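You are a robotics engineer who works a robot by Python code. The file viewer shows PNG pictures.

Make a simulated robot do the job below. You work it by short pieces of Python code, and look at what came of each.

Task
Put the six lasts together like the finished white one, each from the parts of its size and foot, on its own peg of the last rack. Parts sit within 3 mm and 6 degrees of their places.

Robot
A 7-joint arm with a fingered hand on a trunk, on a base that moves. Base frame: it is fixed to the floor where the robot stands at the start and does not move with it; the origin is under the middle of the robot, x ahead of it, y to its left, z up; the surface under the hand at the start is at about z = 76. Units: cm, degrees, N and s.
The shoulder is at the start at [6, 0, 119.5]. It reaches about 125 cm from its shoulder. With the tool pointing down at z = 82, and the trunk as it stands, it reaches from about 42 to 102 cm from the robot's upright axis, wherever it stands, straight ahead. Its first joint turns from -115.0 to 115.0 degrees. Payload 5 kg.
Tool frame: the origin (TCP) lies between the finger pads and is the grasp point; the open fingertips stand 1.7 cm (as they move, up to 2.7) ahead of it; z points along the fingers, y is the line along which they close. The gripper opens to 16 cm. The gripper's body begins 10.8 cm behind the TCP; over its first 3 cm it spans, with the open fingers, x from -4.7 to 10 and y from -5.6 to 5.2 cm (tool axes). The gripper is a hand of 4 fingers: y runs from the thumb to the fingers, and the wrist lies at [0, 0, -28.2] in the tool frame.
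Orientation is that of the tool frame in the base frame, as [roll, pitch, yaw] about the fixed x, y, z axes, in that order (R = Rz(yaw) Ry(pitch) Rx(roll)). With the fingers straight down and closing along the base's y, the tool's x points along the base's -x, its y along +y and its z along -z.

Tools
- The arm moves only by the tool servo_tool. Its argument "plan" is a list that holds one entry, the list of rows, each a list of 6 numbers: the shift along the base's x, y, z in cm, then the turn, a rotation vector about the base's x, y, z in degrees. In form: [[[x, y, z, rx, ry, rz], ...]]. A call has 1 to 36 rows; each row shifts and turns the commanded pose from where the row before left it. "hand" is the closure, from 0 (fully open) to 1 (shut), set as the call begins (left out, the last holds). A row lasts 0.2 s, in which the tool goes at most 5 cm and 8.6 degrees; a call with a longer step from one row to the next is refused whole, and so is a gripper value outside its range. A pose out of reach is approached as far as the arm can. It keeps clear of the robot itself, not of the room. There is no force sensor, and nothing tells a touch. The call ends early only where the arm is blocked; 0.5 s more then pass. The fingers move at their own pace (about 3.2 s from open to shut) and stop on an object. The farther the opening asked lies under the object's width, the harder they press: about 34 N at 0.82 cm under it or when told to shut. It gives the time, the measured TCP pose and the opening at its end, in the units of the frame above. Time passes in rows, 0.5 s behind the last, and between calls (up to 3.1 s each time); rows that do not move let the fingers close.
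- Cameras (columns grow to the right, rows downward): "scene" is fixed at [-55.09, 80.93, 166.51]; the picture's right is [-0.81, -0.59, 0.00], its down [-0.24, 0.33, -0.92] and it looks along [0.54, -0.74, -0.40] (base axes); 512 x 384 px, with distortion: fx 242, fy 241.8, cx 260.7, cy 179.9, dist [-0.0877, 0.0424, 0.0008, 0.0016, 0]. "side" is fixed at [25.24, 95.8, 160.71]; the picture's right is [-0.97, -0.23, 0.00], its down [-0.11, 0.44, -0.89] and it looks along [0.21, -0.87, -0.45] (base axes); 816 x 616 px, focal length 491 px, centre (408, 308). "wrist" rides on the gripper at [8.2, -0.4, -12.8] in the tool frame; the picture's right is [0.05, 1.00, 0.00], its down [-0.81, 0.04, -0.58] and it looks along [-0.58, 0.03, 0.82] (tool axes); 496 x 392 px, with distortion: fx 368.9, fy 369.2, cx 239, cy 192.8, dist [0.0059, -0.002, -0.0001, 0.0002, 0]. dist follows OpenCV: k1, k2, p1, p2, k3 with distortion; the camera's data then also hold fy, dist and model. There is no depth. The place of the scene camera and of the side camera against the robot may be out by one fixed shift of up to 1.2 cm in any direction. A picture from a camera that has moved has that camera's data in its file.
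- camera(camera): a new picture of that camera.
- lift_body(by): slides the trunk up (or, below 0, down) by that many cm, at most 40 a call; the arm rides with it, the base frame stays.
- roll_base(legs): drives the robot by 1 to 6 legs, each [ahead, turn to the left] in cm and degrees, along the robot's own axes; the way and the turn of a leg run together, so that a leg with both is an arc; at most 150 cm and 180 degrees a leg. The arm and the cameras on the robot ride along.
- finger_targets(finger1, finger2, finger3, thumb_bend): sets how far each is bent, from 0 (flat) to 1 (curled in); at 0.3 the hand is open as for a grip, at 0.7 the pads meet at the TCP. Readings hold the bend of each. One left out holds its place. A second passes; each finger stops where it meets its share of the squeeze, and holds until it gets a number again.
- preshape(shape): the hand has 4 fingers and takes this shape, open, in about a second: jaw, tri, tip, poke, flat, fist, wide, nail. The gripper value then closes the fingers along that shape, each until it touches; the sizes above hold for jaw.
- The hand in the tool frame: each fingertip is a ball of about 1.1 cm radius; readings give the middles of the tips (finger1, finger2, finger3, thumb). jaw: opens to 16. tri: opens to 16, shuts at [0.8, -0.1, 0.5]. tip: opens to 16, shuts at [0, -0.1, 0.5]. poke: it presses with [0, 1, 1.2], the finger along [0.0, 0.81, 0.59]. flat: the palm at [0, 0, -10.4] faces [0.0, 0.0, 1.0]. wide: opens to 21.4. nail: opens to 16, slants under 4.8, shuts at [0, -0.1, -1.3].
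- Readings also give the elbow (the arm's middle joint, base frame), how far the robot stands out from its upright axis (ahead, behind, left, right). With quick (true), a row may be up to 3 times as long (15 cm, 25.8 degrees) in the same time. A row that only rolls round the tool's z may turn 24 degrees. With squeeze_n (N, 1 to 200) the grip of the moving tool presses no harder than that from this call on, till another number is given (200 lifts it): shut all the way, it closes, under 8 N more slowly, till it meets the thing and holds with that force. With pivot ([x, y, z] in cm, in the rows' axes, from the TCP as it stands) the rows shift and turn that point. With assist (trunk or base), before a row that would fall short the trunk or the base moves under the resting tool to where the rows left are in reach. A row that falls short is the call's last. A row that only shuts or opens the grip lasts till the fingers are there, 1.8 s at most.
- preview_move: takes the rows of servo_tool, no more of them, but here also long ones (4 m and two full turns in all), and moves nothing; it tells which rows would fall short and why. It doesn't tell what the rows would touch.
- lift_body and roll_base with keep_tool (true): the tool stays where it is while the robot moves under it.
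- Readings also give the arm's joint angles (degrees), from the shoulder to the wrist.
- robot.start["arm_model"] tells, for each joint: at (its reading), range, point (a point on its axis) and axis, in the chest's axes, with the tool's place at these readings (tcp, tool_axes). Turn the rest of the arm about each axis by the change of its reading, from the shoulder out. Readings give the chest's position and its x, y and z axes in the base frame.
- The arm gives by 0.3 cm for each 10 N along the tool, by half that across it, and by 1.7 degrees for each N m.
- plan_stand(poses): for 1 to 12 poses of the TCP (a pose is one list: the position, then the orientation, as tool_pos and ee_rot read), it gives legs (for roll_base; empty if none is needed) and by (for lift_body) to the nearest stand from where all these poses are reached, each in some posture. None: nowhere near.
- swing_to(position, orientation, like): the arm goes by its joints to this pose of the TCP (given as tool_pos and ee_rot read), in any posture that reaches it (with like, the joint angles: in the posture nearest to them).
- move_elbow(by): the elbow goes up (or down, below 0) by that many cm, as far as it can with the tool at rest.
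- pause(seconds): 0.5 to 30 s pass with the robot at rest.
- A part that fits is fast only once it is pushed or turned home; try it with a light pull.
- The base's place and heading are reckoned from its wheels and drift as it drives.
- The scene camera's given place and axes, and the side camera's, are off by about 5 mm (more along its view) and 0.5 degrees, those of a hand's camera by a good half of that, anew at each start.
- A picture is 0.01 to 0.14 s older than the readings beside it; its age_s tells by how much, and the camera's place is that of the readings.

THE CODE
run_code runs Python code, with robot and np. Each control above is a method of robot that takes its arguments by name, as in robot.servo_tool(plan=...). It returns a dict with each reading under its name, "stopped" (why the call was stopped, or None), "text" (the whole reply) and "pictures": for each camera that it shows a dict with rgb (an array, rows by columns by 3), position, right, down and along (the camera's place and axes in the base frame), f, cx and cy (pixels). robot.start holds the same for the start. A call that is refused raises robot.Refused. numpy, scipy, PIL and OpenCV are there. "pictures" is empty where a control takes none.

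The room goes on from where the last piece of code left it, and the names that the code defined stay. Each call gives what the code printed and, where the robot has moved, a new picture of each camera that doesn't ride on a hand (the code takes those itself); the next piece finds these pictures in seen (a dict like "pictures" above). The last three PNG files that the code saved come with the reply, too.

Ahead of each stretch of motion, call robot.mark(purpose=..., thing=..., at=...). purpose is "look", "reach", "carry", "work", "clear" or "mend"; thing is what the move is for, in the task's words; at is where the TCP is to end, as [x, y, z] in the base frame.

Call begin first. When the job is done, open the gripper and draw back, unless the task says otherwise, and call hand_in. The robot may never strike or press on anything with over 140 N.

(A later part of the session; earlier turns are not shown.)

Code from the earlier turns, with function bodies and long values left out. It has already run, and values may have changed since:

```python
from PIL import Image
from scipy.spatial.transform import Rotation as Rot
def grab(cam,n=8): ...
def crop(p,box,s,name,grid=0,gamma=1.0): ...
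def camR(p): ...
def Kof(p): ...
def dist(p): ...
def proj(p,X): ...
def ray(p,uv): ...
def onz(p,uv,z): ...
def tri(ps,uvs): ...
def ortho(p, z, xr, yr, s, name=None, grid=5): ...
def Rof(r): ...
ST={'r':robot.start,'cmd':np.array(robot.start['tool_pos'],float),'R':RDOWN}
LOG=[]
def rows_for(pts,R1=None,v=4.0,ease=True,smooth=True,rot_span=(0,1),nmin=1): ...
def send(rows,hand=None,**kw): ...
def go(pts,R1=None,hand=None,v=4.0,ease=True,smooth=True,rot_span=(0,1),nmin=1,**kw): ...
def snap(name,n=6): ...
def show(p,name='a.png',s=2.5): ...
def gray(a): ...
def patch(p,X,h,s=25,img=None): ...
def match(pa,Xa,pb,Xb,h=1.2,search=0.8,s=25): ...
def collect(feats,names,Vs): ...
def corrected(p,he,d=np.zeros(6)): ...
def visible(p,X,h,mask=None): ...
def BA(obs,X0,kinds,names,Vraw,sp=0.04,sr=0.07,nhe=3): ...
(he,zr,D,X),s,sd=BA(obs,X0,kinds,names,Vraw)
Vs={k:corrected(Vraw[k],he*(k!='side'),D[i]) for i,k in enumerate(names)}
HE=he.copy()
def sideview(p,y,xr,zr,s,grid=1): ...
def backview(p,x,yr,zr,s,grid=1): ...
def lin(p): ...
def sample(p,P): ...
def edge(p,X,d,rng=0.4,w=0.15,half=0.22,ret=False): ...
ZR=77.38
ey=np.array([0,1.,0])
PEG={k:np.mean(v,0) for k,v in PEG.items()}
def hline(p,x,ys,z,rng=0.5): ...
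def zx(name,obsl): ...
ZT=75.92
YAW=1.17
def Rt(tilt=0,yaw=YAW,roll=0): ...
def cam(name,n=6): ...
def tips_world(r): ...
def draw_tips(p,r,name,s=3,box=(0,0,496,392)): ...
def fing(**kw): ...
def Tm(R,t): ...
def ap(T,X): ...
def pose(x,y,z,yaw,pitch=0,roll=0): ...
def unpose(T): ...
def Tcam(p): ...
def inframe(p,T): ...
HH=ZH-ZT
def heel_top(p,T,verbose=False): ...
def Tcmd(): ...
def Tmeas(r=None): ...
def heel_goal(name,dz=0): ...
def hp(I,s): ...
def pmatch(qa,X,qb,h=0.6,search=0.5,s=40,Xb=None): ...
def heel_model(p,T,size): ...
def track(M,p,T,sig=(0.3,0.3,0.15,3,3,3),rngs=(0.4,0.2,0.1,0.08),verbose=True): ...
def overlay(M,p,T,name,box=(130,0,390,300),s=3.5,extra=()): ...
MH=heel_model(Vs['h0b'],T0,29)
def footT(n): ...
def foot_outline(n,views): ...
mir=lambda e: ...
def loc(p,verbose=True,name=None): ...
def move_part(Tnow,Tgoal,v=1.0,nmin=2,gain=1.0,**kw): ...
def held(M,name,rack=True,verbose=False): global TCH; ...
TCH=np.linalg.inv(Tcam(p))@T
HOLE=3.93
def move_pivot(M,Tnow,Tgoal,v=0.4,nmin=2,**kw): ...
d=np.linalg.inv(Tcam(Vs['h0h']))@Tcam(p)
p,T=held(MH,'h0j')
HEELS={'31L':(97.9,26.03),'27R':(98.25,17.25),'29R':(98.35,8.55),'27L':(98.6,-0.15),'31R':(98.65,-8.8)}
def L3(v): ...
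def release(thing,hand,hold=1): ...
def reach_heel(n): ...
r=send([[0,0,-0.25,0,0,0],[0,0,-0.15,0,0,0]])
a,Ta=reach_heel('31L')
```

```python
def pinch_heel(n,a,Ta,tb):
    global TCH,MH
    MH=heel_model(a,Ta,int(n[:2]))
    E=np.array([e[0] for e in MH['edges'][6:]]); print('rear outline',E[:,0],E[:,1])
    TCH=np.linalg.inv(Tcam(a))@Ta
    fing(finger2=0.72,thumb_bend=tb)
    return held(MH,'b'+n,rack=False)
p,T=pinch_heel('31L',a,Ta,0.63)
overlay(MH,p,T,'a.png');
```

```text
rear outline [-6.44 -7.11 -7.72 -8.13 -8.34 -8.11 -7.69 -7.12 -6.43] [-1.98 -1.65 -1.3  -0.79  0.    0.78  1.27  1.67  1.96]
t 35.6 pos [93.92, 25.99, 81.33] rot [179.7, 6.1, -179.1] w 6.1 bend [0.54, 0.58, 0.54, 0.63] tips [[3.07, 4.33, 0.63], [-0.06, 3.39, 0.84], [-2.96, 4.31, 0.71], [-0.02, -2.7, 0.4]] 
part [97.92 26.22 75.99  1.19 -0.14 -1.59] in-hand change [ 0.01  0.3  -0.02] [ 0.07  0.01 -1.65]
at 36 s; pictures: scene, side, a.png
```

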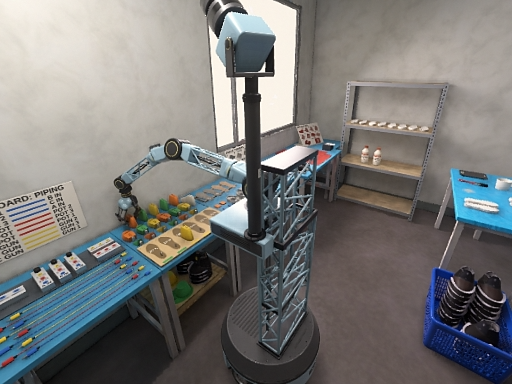

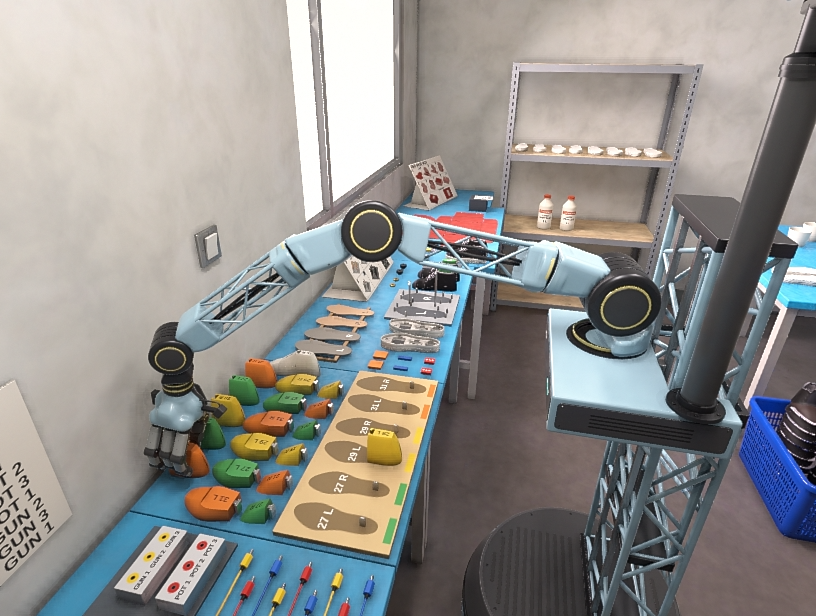

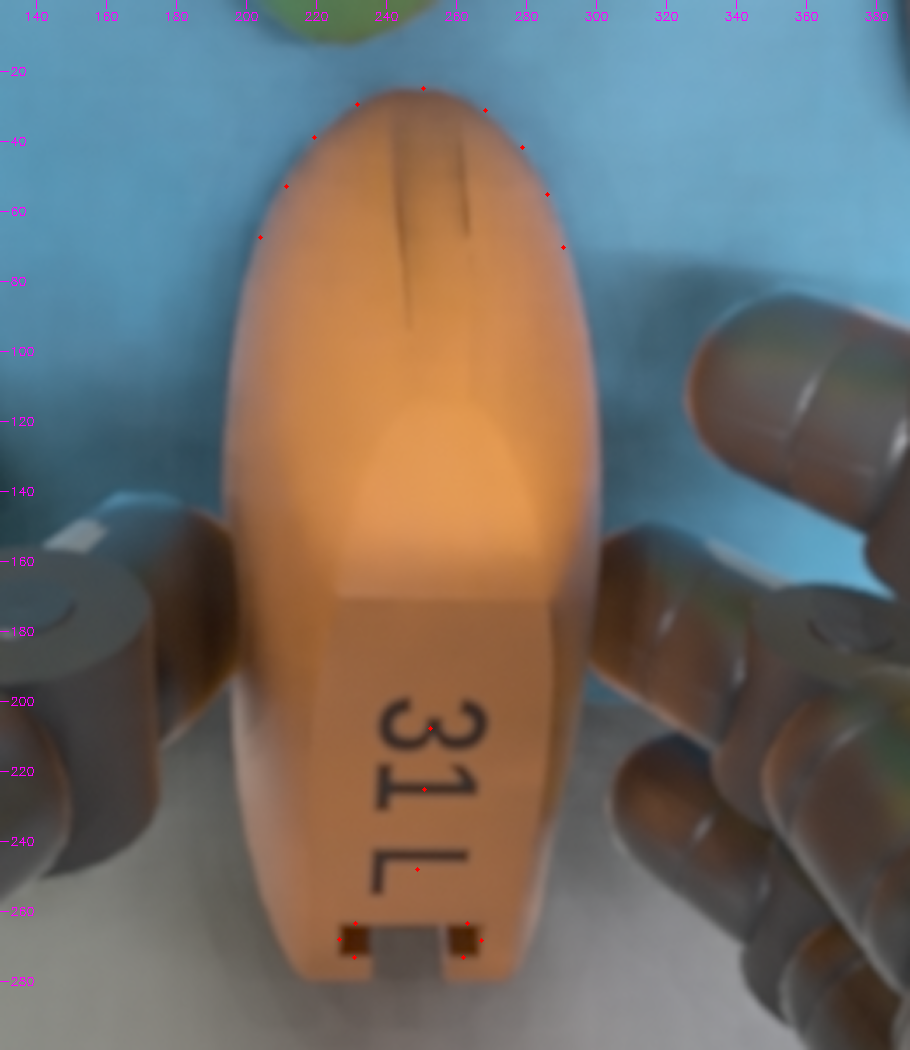

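```python
HOLE=3.92
def carry_heel(n,T):
    G=heel_goal(n,2.7)@np.linalg.inv(T)@Tcmd(); c=ST['cmd'].copy(); g=G[:3,3]
    robot.mark(purpose='carry',thing='heel %s %s'%(n[:2],n[2]),at=L3(g-[0,0,2.7]))
    r=go([c+[0,0,3.5],c+[-3,0,8.0],g+[11,0,3.4],g+[1.5,0,2.0],g],Rot.from_matrix(G[:3,:3]),v=3.8,rot_span=(0.15,0.8))
    print(r['fingertips'])
    p,T=held(MH,'c'+n); print('hole-peg',ap(T,[-HOLE,0,0])-PEG[n]); return p,T
p,T=carry_heel('31L',T)
overlay(MH,p,T,'a.png');
```

```text
t 40.1 pos [51.15, -6.23, 85.38] err [-0.04 -0.06  0.19] rerr [ 0.11 -0.24  0.02] w 6.07 bend [0.54, 0.63, 0.54, 0.63]  
[[3.07, 4.33, 0.63], [-0.01, 2.52, 0.72], [-2.96, 4.31, 0.71], [0.08, -2.61, 0.36]]
loc 61 [ 0.04  0.06 -0.05 -0.05  0.1   0.04] rms px 0.24
part [ 54.35  -7.08  80.45  -5.79   0.97 -11.14] in-hand change [-0.53  0.06  0.39] [ -7.25   1.06 -11.03]
hole-peg [-0.87 -0.75  0.96]
at 40 s; pictures: scene, side, a.png
```

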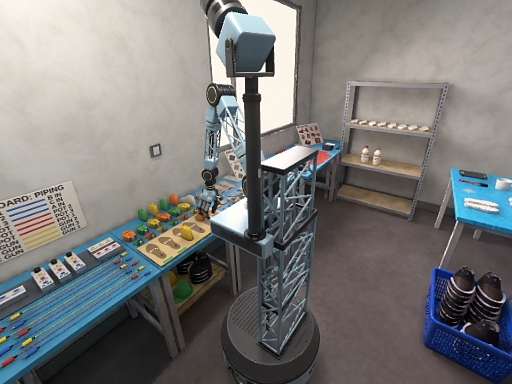

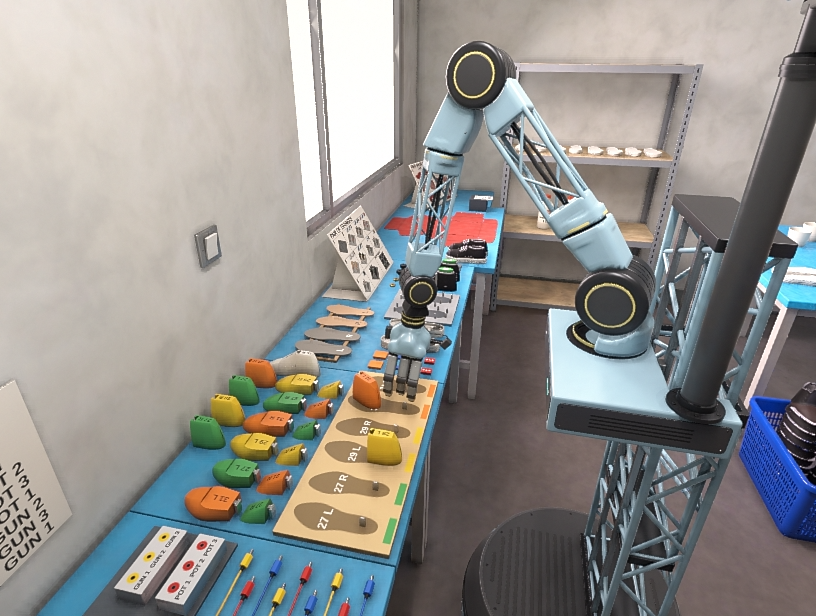

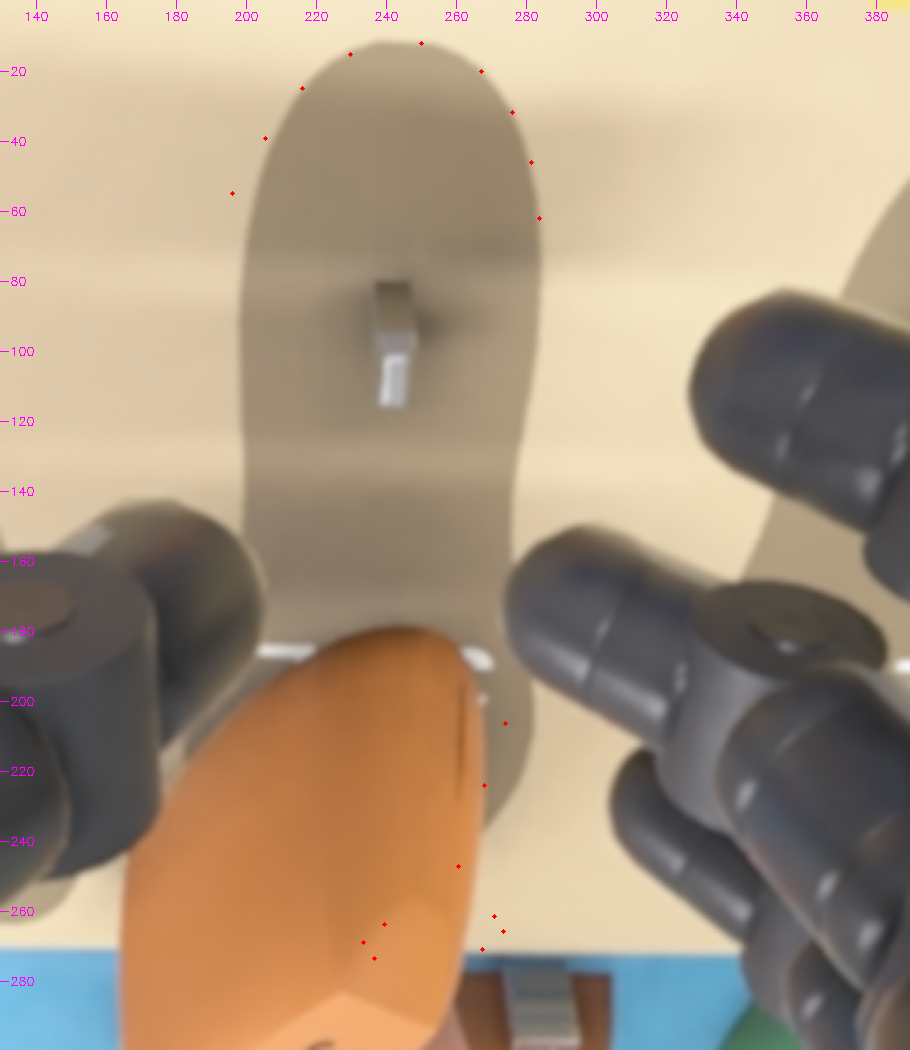

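```python
p=Vs['c31L']; show(p,'a.png')
Sx=corrected(grab('side',8),np.zeros(3),D[-1])
crop(Sx,(170,340,450,540),4.5,'b.png',10)
ortho(p,ZR+HH,(54,70),(-15,1),55,'c.png',grid=1);
```

```text
at 40 s; pictures: a.png, b.png, c.png
```

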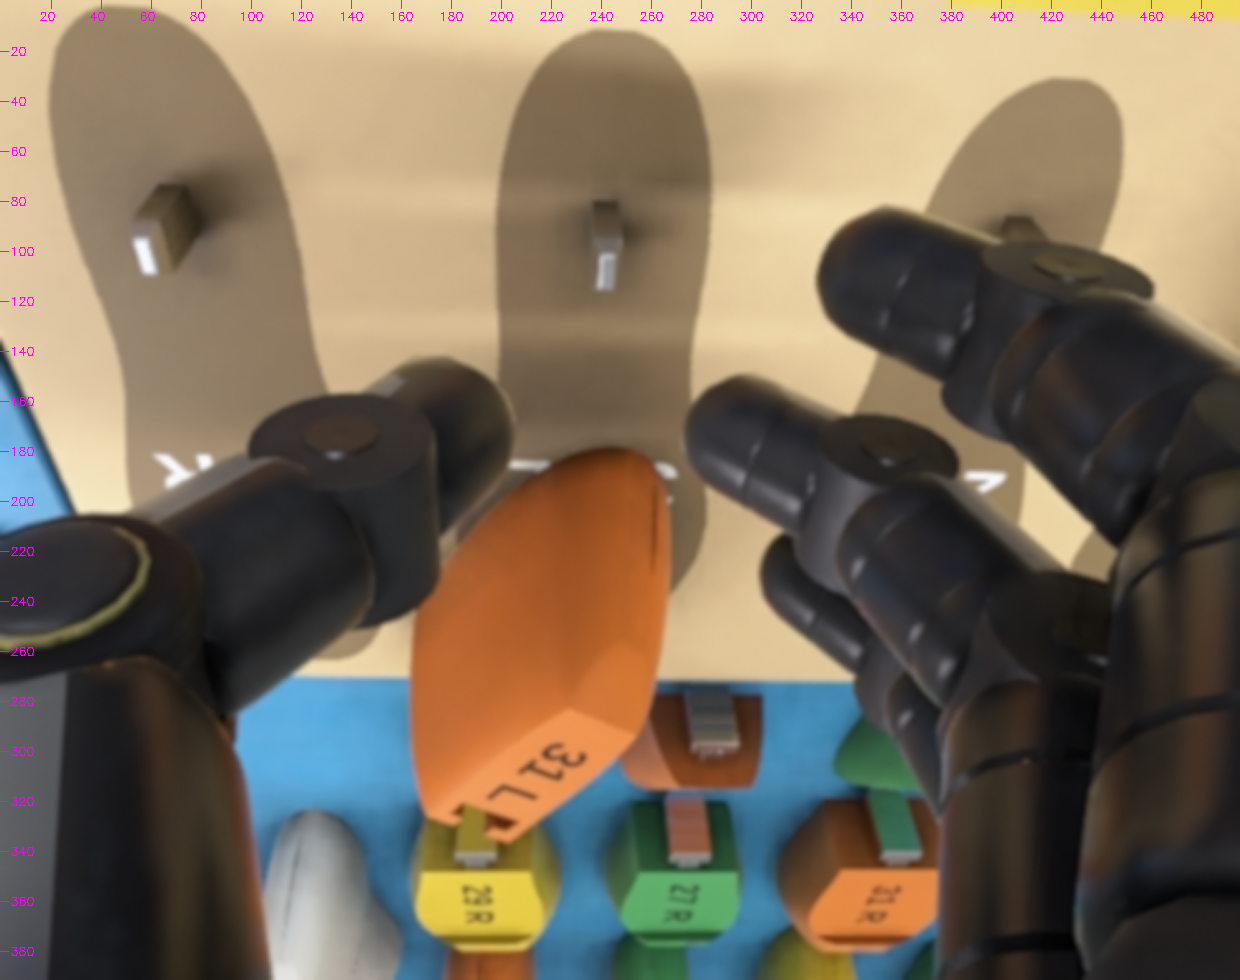

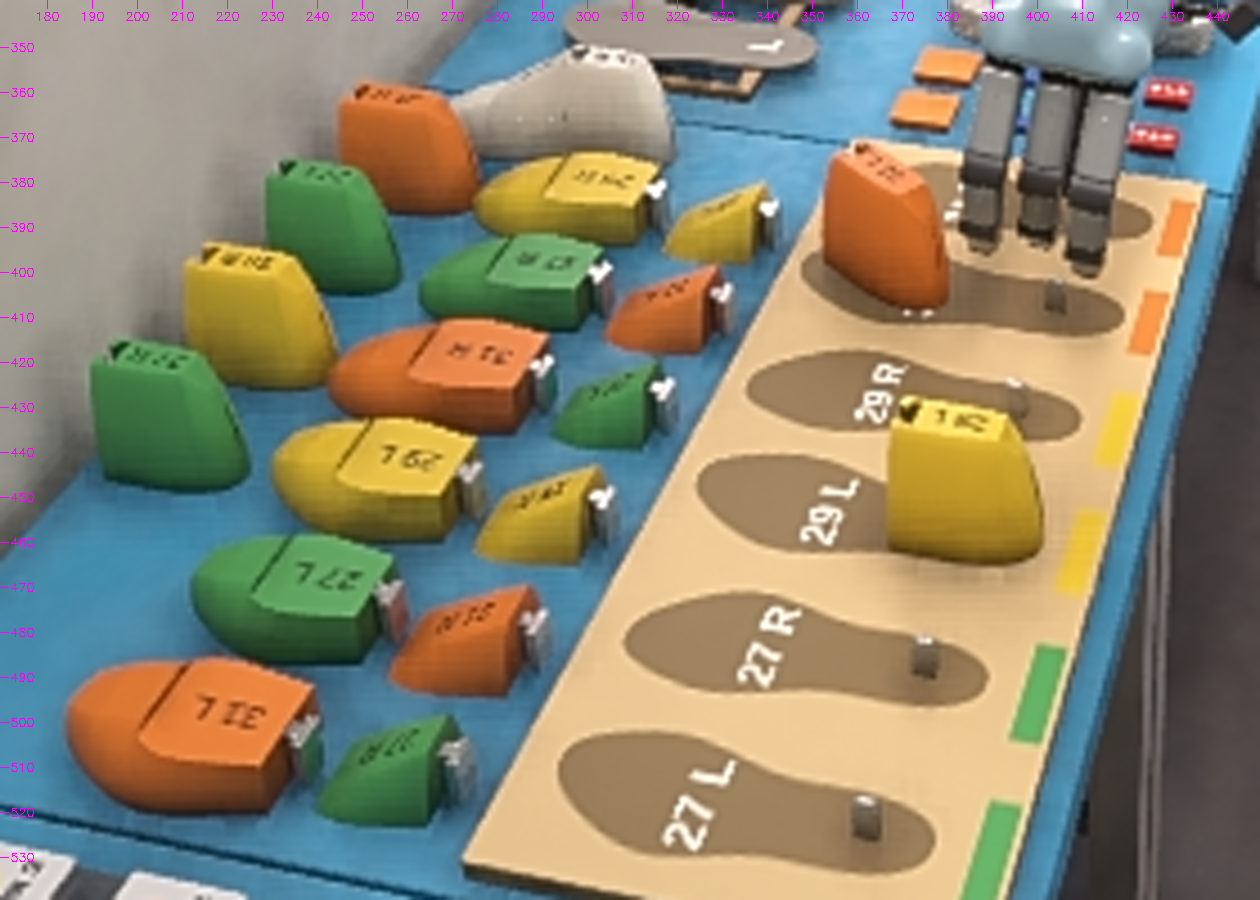

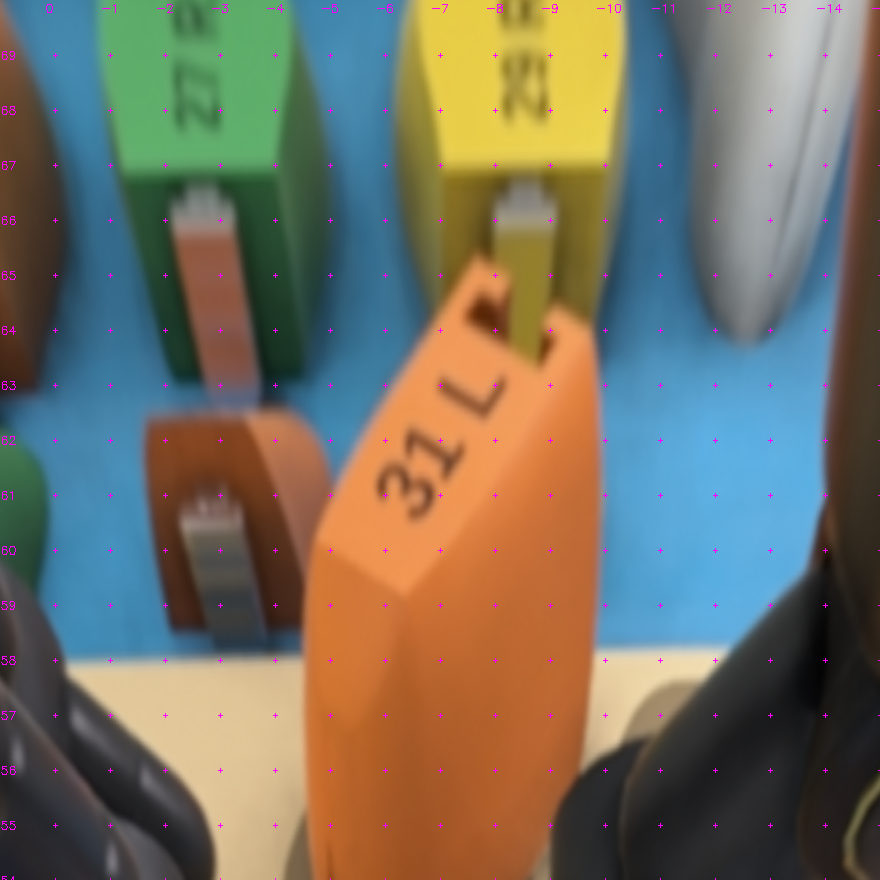

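```python
T31=track(MH,p,pose(64.72,-8.68,ZR,-32.5),sig=(0.3,0.3,0.03,0.1,0.1,3)); print(unpose(T31))
overlay(MH,p,T31,'a.png',box=(130,150,330,392),s=4)
# knuckles in the tool frame, from the picture at opening 6.2
q=inframe(Vs['p6'],Tmeas(Vs['p6']['tool']))
def onx(p,uv,x):
    d=ray(p,uv)[0]; o=np.array(p['position']); return o+d*(x-o[0])/d[0]
print('thumb DIP',onx(q,(90,174),1.25),onx(q,(52,180),1.25),onx(q,(130,168),1.25))
print('thumb PIP',onx(q,(-4,234),1.35),onx(q,(41,240),1.35))
print('f1 DIP',onx(q,(422,107),4.25),onx(q,(388,104),4.25),onx(q,(456,116),4.25))
print('f1 PIP',onx(q,(500,162),4.3))
q=inframe(Vs['h0c'],Tmeas(Vs['h0c']['tool']))
print('thumb closed DIP',onx(q,(151,171),1.25),'PIP',onx(q,(42,229),1.35),onx(q,(-15,232),1.35),onx(q,(100,225),1.35))
# width of the joint face against height, from the instep and forepart backs
q=Vs['p3']
for z in np.arange(76.3,79.4,0.5): print('fore27L',round(z-ZT,1),round(edge(q,[78.2,27.75,z],ey,0.3,0.0)[1]-edge(q,[78.2,23.5,z],ey,0.3,0.0)[1],2))
a=backview(q,70.58,(22,29),(75.5,80.7),130); b=backview(q,78.2,(22,29),(75.5,80.7),130)
Image.fromarray(np.hstack([a,b])).save('b.png')
```

```text
track delta [-0.18 -0.2   0.11 -0.42  0.01  1.99] sd [0.03 0.02 0.02 0.34 0.1  0.54] npatch 3 res [-2.1 -4.  -1.5 -2.9 -0.  -0.9  0.9 -1.2  0.2 -0.9 -2.5 -2.4 -0.   3.3  1.   1.2 -0.  -1.6 -2.3  4.3 -2.8]
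[ 64.51  -8.67  77.49 -30.51   0.02  -0.42]
thumb DIP [ 1.25 -5.31 -2.12] [ 1.25 -6.41 -2.57] [ 1.25 -4.07 -1.62]
thumb PIP [ 1.35 -6.72 -5.37] [ 1.35 -5.46 -5.53]
f1 DIP [ 4.25  5.14 -2.26] [ 4.25  4.15 -2.15] [ 4.25  5.9  -2.83]
f1 PIP [ 4.3   5.59 -5.52]
thumb closed DIP [ 1.25 -3.21 -1.96] PIP [ 1.35 -5.48 -5.22] [ 1.35 -6.86 -5.42] [ 1.35 -4.02 -4.97]
fore27L 0.4 4.21
fore27L 0.9 4.35
fore27L 1.4 4.38
fore27L 1.9 4.28
fore27L 2.4 4.17
fore27L 2.9 4.1
fore27L 3.4 4.52
at 40 s; pictures: a.png, b.png
```

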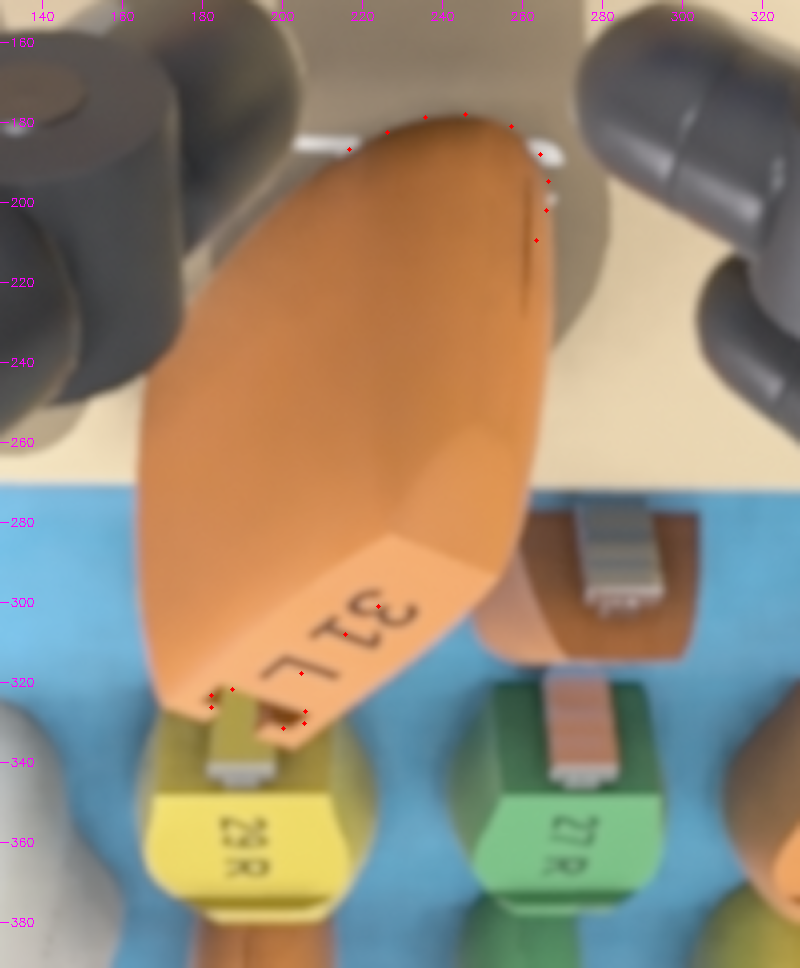

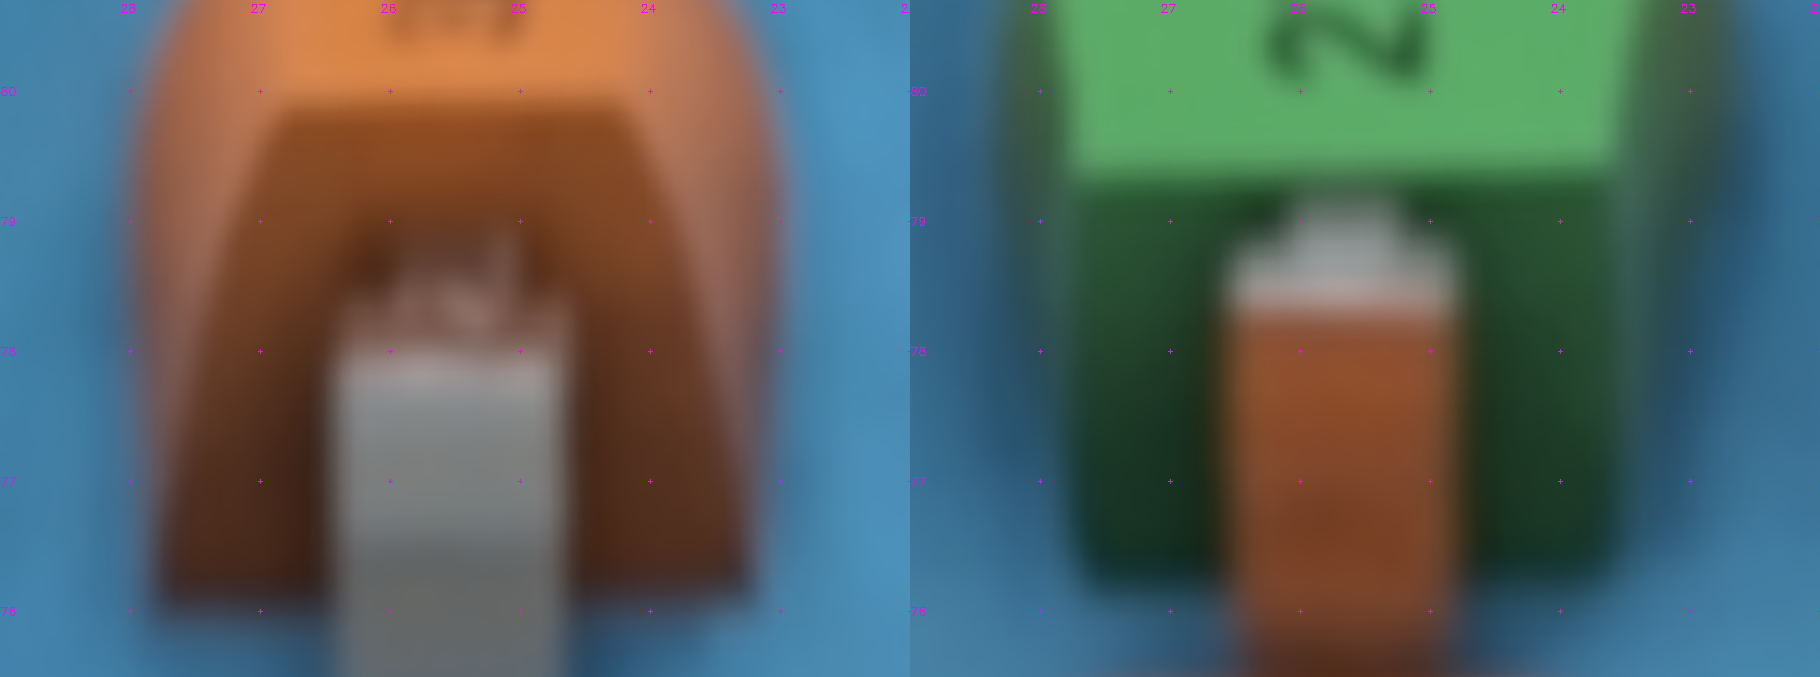

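```python
PIN=np.array([-3.6,0,3.3])
def grasp_pose(T,pin,tilt,dy=0.0):
    R=Rt(tilt,unpose(T)[3]); return ap(T,pin+[0,dy,0])-R.apply([0,0,0.6]),R
T31=pose(64.55,-8.66,ZR,-31)
g,R=grasp_pose(T31,PIN,6,0.45); c=ST['cmd'].copy(); print(g)
robot.mark(purpose='mend',thing='heel 31 L',at=L3(g))
r=go([c+[1.0,0,3.6],np.r_[g[:2],88.8]+[-1.0,0.3,0],g+[0,0,4.5],g],R,hand=0.57,v=2.0,rot_span=(0.05,0.55))
a=cam('a31L2'); a=loc(a); Ta=heel_top(a,T31); Ta=track(MH,a,Ta,sig=(0.3,0.3,0.05,0.1,0.1,3)); print(unpose(Ta),'in tool',ap(np.linalg.inv(Tmeas()),ap(Ta,PIN)))
overlay(MH,a,Ta,'a.png',box=(110,0,390,392),s=2.6);
```

```text
[61.64 -6.39 81.28]
t 43.6 pos [61.73, -6.55, 81.27] err [ 0.09 -0.16 -0.01] rerr [ 0.31 -0.07  0.53] w 6.8 bend [0.53, 0.53, 0.53, 0.53]  
loc 24 [ 0.09  0.08 -0.12  0.04 -0.07  0.01] rms px 0.11
track delta [ 0.26  0.08 -0.17  0.14 -0.03 -1.36] sd [0.01 0.   0.01 0.1  0.08 0.16] npatch 3 res [  0.9   0.1   0.3   0.2  -0.1   0.4  -0.5   0.3  -0.2   0.6   0.6   0.1   2.4   0.6  -9.5 -10.8   0.4   2.3  -6.5   0.9   1.3]
[ 64.96  -8.7   77.22 -32.36  -0.03   0.14] in tool [-0.2  -0.11  0.78]
at 44 s; pictures: scene, side, a.png
```

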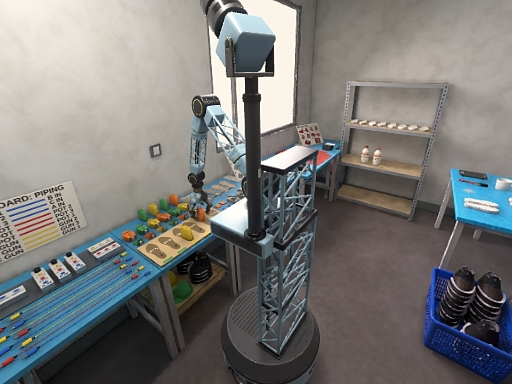

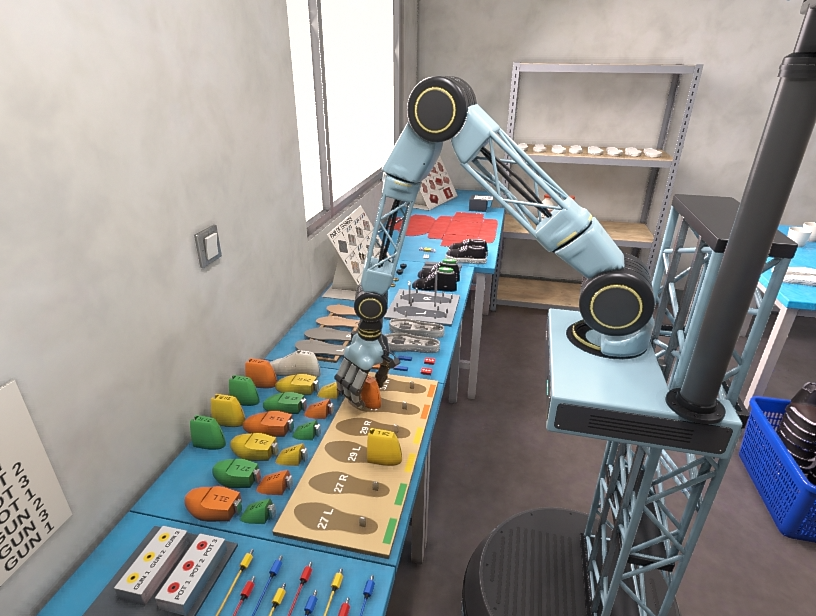

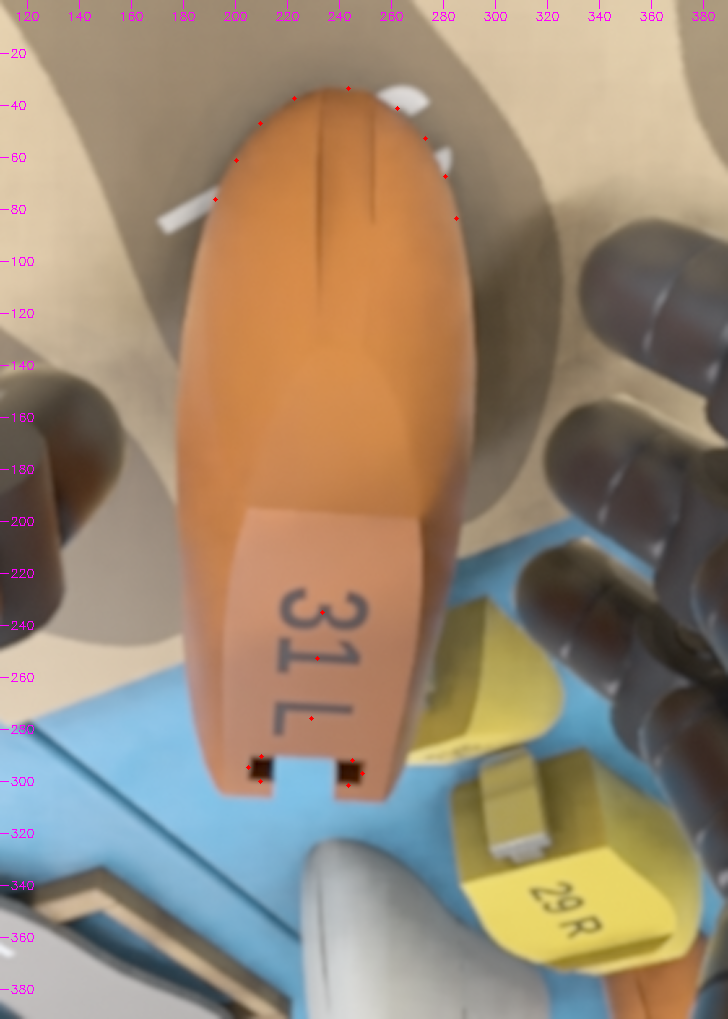

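```python
OFF=np.array([0.04,-0.04,-0.09,0,0,0])
def cam(name,n=6):
    p=snap(name,n); q=corrected(p,HE,OFF); Vs[name]=q; q['tool']=ST['r']; return q
MH['pivot']=PIN.copy()
TCH=np.linalg.inv(Tcam(a))@Ta
fing(finger2=0.72,thumb_bend=0.72)
p,T=held(MH,'b31L2',rack=True)
r=go([ST['cmd']+[0,0,1.5]],v=0.8); print(r['fingertips'])
p,T=held(MH,'b31L3',rack=True)
overlay(MH,p,T,'a.png',box=(110,0,390,392),s=2.6);
```

```text
t 44.9 pos [61.69, -6.56, 81.26] rot [179.7, 6.0, 148.9] w 6.36 bend [0.53, 0.56, 0.53, 0.65] tips [[2.97, 4.56, 0.68], [0.0, 3.69, 0.89], [-3.02, 4.51, 0.76], [0.03, -2.8, 0.78]] 
loc 24 [ 0.1   0.18 -0.03  0.08 -0.07  0.07] rms px 0.24
part [ 65.52  -9.    78.54 -34.96 -13.83   0.16] in-hand change [-0.05  0.27  0.27] [ -1.97 -13.81  -0.11]
t 46.0 pos [61.88, -6.44, 82.77] err [ 0.24 -0.05 -0.01] rerr [ 0.17 -0.1   0.02] w 6.32 bend [0.53, 0.56, 0.53, 0.65]  
[[2.97, 4.56, 0.68], [0.04, 3.77, 0.92], [-3.02, 4.51, 0.76], [0.08, -2.68, 0.64]]
loc 26 [ 0.07  0.12 -0.06  0.06 -0.05  0.01] rms px 0.10
part [ 64.85  -9.31  79.3  -39.19  -5.37  -6.04] in-hand change [ 0.05 -0.03 -0.18] [-4.35  8.48 -7.16]
at 46 s; pictures: scene, side, a.png
```

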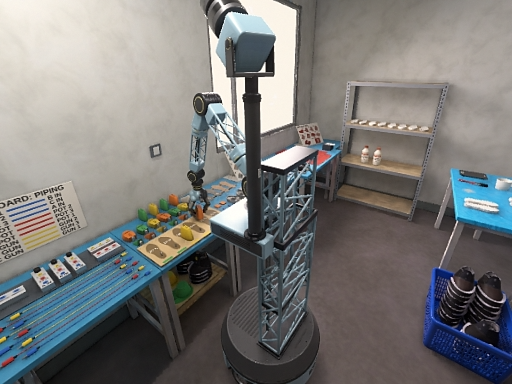

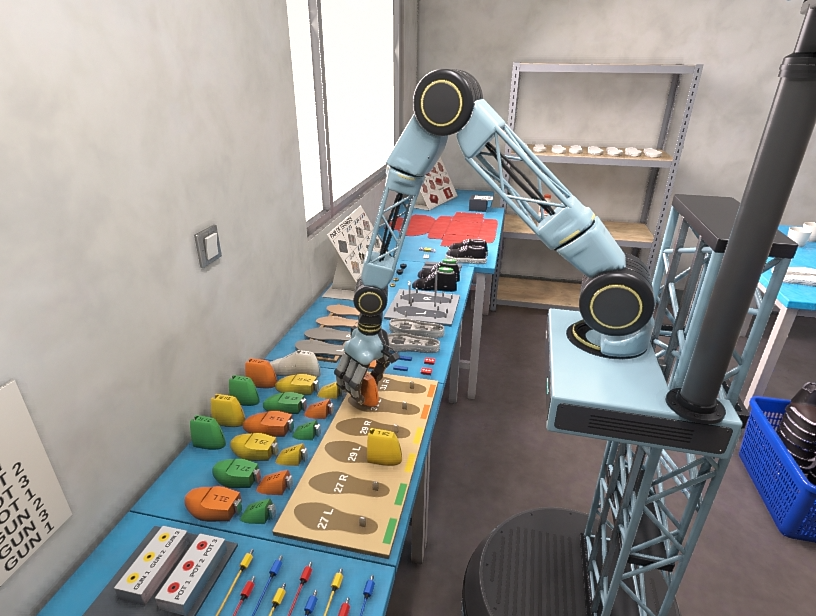

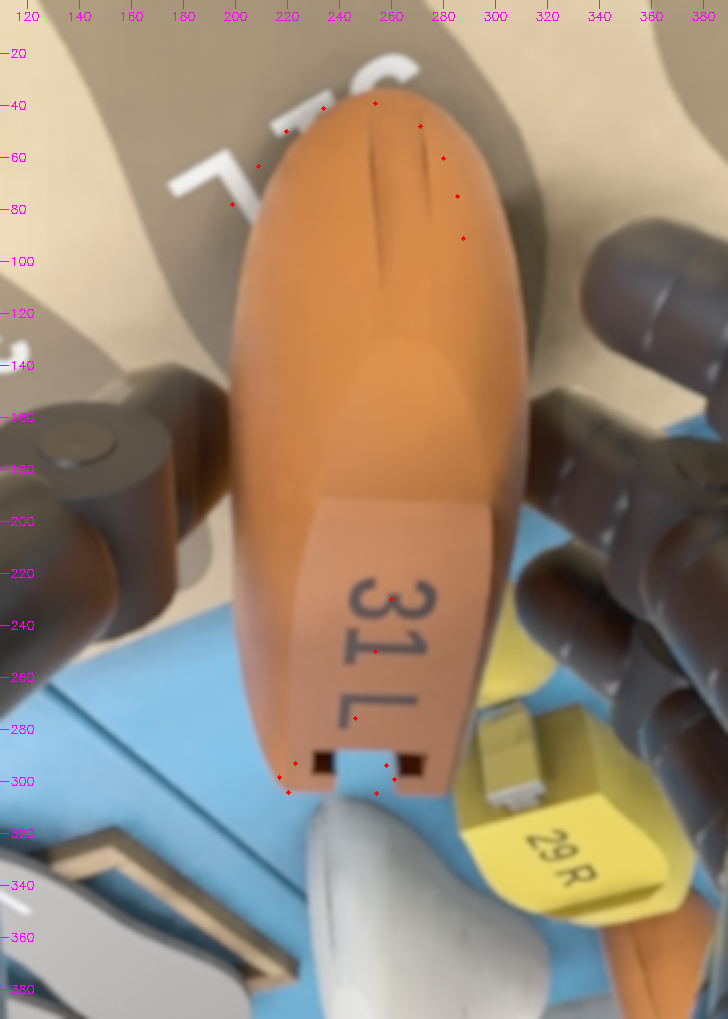

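```python
def coarse(M,p,T,search=1.3):
    q=inframe(p,T); X,h=M['coarse']; m=pmatch(M['ref'],X,q,h,search,s=25)
    if m is None or m[1]<0.55: print('coarse failed',m); return T
    Xn=onz(q,m[0],X[2]); return T@Tm(np.eye(3),Xn-X)
def held(M,name,rack=True,verbose=False,new=True,**kw):
    global TCH
    p=cam(name) if new else Vs[name]; p=loc(p) if (rack and new) else p; Vs[name]=p
    T=coarse(M,p,Tcam(p)@TCH); T=track(M,p,T,verbose=False,rngs=(0.3,0.15),**kw); T=track(M,p,T,verbose=verbose,rngs=(0.12,0.08),**kw)
    old=TCH; TCH=np.linalg.inv(Tcam(p))@T; d=np.linalg.inv(old)@TCH
    print('part',unpose(T),'in-hand change',ap(d,M['pivot'])-M['pivot'],unpose(d)[3:])
    return p,T
MH['coarse']=(np.array([-3.2,0,HH]),1.1)
TCH=np.linalg.inv(Tcam(a))@Ta
p,T=held(MH,'b31L2',new=False,verbose=True)
p,T=held(MH,'b31L3',new=False,verbose=True)
overlay(MH,p,T,'a.png',box=(110,0,390,392),s=2.6);
```

```text
track delta [ 0.    0.   -0.    0.01 -0.    0.  ] sd [0.02 0.01 0.02 0.18 0.13 0.19] npatch 3 res [-0.1 -0.2  0.   0.2  0.1  0.4 -0.3  0.7 -0.2 -0.3  1.1 -1.   5.7  9.  -2.4 -3.9  5.9 -6.4 -0.8  1.4  5.2]
part [ 65.49  -8.07  77.19 -31.72  -0.37   0.32] in-hand change [ 0.08  0.79 -0.15] [ 1.2  -0.34  0.06]
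track delta [ 0.02  0.   -0.01  0.   -0.07 -0.01] sd [0.01 0.01 0.01 0.13 0.11 0.16] npatch 3 res [ 0.   0.2  0.  -0.1 -0.3  0.   0.4 -0.5 -0.2 -0.1  0.2 -0.6 10.4  2.6  0.1 -2.3 -0.4 -1.8 -0.1  2.4  5.3]
part [ 65.45  -7.99  78.73 -31.48  -1.03  -0.36] in-hand change [-0.09  0.04 -0.01] [ 0.19 -0.6  -0.6 ]
at 46 s; pictures: a.png
```

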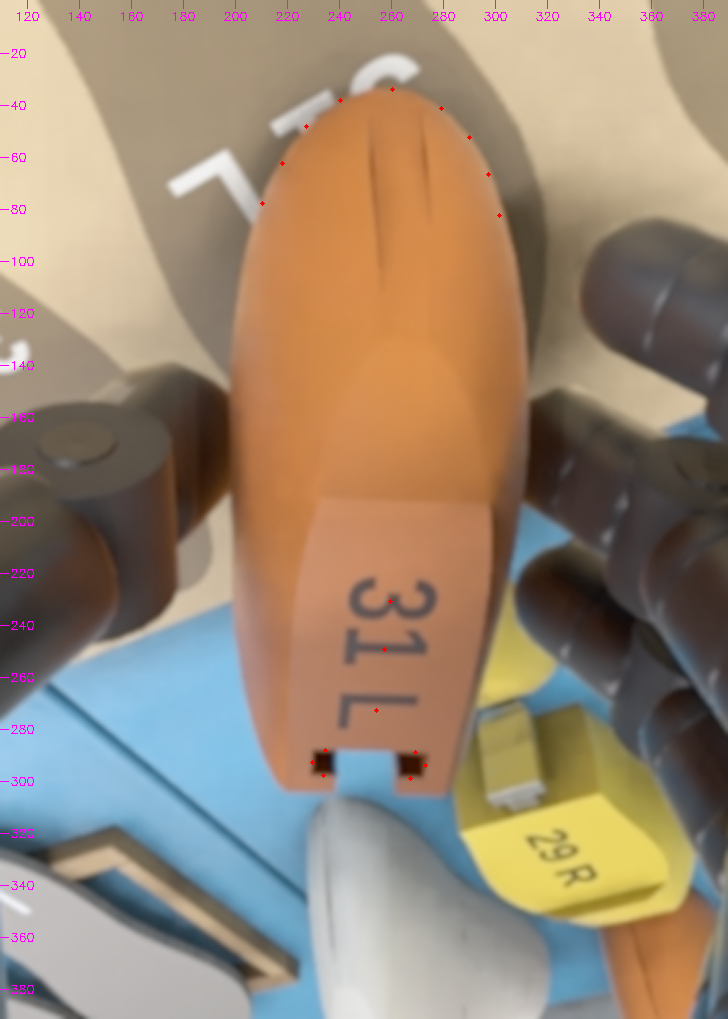

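```python
n='31L'
G=heel_goal(n,2.6)@np.linalg.inv(T)@Tcmd(); c=ST['cmd'].copy(); g=G[:3,3]
robot.mark(purpose='carry',thing='heel 31 L',at=L3(g-[0,0,2.7]))
r=go([c+[-1.5,0,2.0],g+[1.5,0,0.9],g],Rot.from_matrix(G[:3,:3]),v=1.8,rot_span=(0,0.85)); print(r['fingertips'])
p,T=held(MH,'c31L2',verbose=True); print('hole-peg',ap(T,[-HOLE,0,0])-PEG[n])
overlay(MH,p,T,'a.png',box=(110,0,390,392),s=2.6);
```

```text
t 48.5 pos [51.43, -6.72, 84.05] err [ 0.19 -0.13 -0.05] rerr [ 0.13 -0.02  0.2 ] w 4.67 bend [0.53, 0.63, 0.53, 0.7]  
[[2.97, 4.56, 0.68], [-0.03, 2.42, 0.67], [-3.02, 4.51, 0.76], [-0.02, -0.87, 0.34]]
loc 53 [ 0.05 -0.   -0.01  0.02  0.12  0.05] rms px 0.27
coarse failed (array([261.3 , 241.65]), np.float32(0.255152))
track delta [-0.1  -0.1   0.06 -1.76  1.32 -0.85] sd [0.03 0.03 0.02 0.93 1.38 1.1 ] npatch 0 res [  3.4  -1.2  -2.7   5.6  -8.5   1.3  -2.7   0.4  12.6 -10.5  11.1   0.2  -2.4  -1.1   4.6]
part [ 54.09  -7.91  79.8  -12.45   7.59 -13.65] in-hand change [-0.32 -0.23  0.21] [-13.82   7.42 -13.33]
hole-peg [-1.02 -1.14  0.77]
at 49 s; pictures: scene, side, a.png
```

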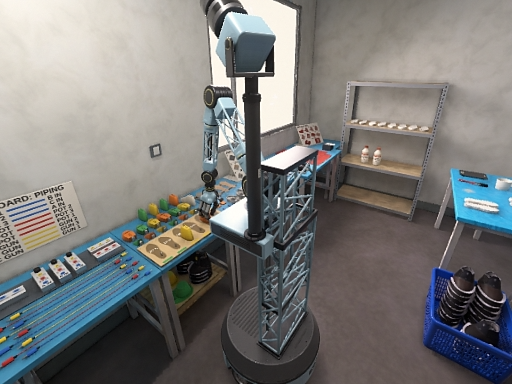

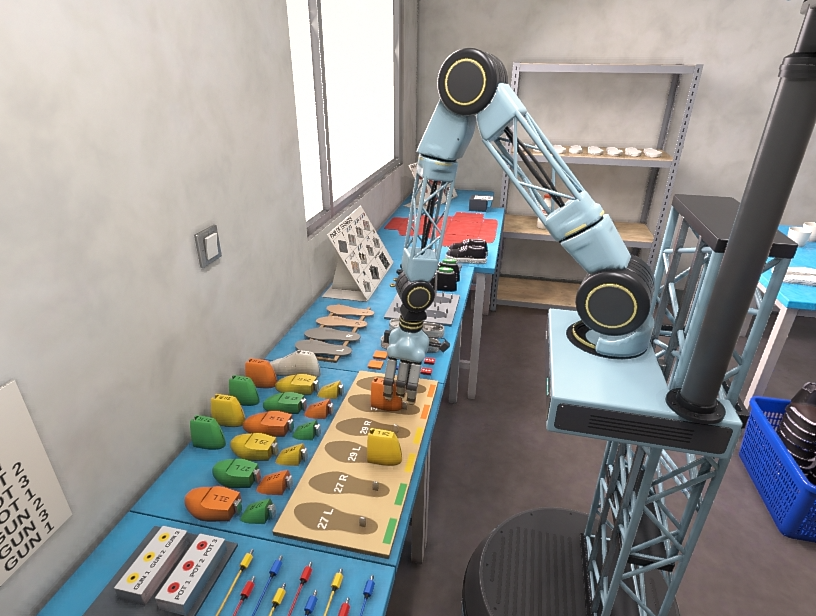

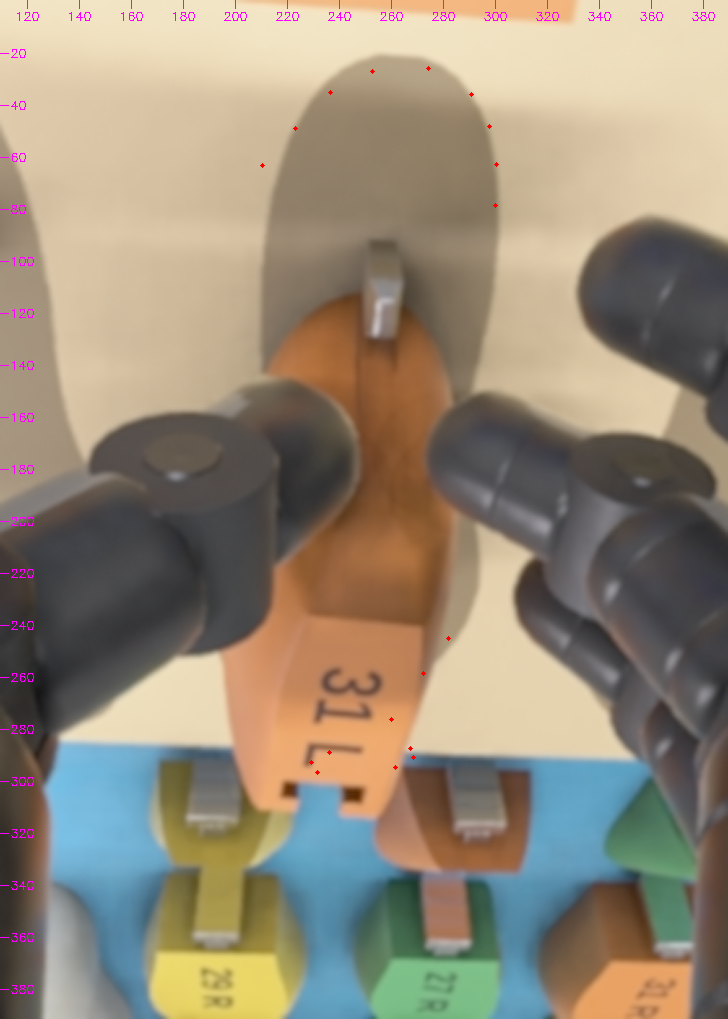

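```python
p=Vs['c31L2']
ortho(p,ZR+HH,(52,63),(-11,-1),70,'b.png',grid=1)
T31=coarse(MH,p,pose(60.4,-6.5,ZR,-3)); T31=track(MH,p,T31,sig=(0.3,0.3,0.05,0.1,0.1,3)); print(unpose(T31))
overlay(MH,p,T31,'a.png',box=(130,80,350,340),s=4)
for cmd,R,r in LOG[-22:]: print(r['t'],r['bend'],r['fingertips'][1],r['fingertips'][3])
```

```text
track delta [ 0.16  0.02 -0.12 -0.03  0.04 -0.78] sd [0.04 0.01 0.03 0.09 0.09 0.21] npatch 3 res [-0.3 -0.6 -0.2 -0.2 -0.1  0.2 -0.4 -0.1 -1.  -0.2  0.2 -1.  -0.5  2.9 -5.8  6.6 -2.2  4.6 -5.7 -1.7  2.8]
[60.06 -6.55 77.25 -3.78  0.04 -0.03]
2.3 [0.3, 0.3, 0.3, 0.3] [0.04, 9.06, 0.55] [-0.07, -9.18, 0.42]
4.3 [0.3, 0.3, 0.3, 0.3] [0.04, 9.06, 0.55] [-0.07, -9.18, 0.42]
6.3 [0.3, 0.3, 0.3, 0.3] [0.04, 9.06, 0.55] [-0.07, -9.18, 0.42]
8.4 [0.3, 0.3, 0.3, 0.3] [0.04, 9.06, 0.55] [-0.07, -9.18, 0.42]
10.2 [0.3, 0.3, 0.3, 0.3] [0.04, 9.06, 0.55] [-0.07, -9.18, 0.42]
12.7 [0.55, 0.55, 0.55, 0.54] [-0.03, 4.07, 0.63] [0.02, -4.51, 0.41]
14.6 [0.55, 0.55, 0.55, 0.55] [-0.03, 4.07, 0.63] [0.09, -4.23, 0.4]
20.1 [0.55, 0.57, 0.55, 0.67] [0.06, 3.54, 0.88] [-0.01, -2.21, 0.59]
21.1 [0.55, 0.57, 0.55, 0.67] [0.06, 3.54, 0.88] [-0.01, -2.21, 0.59]
22.6 [0.55, 0.57, 0.55, 0.67] [0.06, 3.54, 0.88] [-0.01, -2.21, 0.59]
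24.0 [0.55, 0.57, 0.55, 0.67] [0.06, 3.54, 0.88] [-0.01, -2.21, 0.59]
24.8 [0.55, 0.57, 0.55, 0.67] [0.06, 3.54, 0.88] [-0.01, -2.21, 0.59]
25.6 [0.55, 0.57, 0.55, 0.67] [0.06, 3.54, 0.88] [-0.01, -2.21, 0.59]
26.7 [0.55, 0.57, 0.55, 0.67] [-0.02, 3.59, 0.85] [-0.01, -2.21, 0.59]
27.7 [0.55, 0.57, 0.55, 0.67] [-0.02, 3.59, 0.85] [-0.01, -2.21, 0.59]
28.4 [0.55, 0.57, 0.55, 0.67] [-0.02, 3.59, 0.85] [-0.01, -2.21, 0.59]
30.1 [0.48, 0.54, 0.48, 0.54] [0.03, 4.33, 0.7] [-0.02, -4.51, 0.47]
34.4 [0.54, 0.54, 0.54, 0.54] [0.03, 4.33, 0.7] [-0.02, -4.51, 0.47]
40.1 [0.54, 0.63, 0.54, 0.63] [-0.01, 2.52, 0.72] [0.08, -2.61, 0.36]
43.6 [0.53, 0.53, 0.53, 0.53] [0.06, 4.51, 0.63] [-0.01, -4.71, 0.4]
46.0 [0.53, 0.56, 0.53, 0.65] [0.04, 3.77, 0.92] [0.08, -2.68, 0.64]
48.5 [0.53, 0.63, 0.53, 0.7] [-0.03, 2.42, 0.67] [-0.02, -0.87, 0.34]
at 49 s; pictures: b.png, a.png
```

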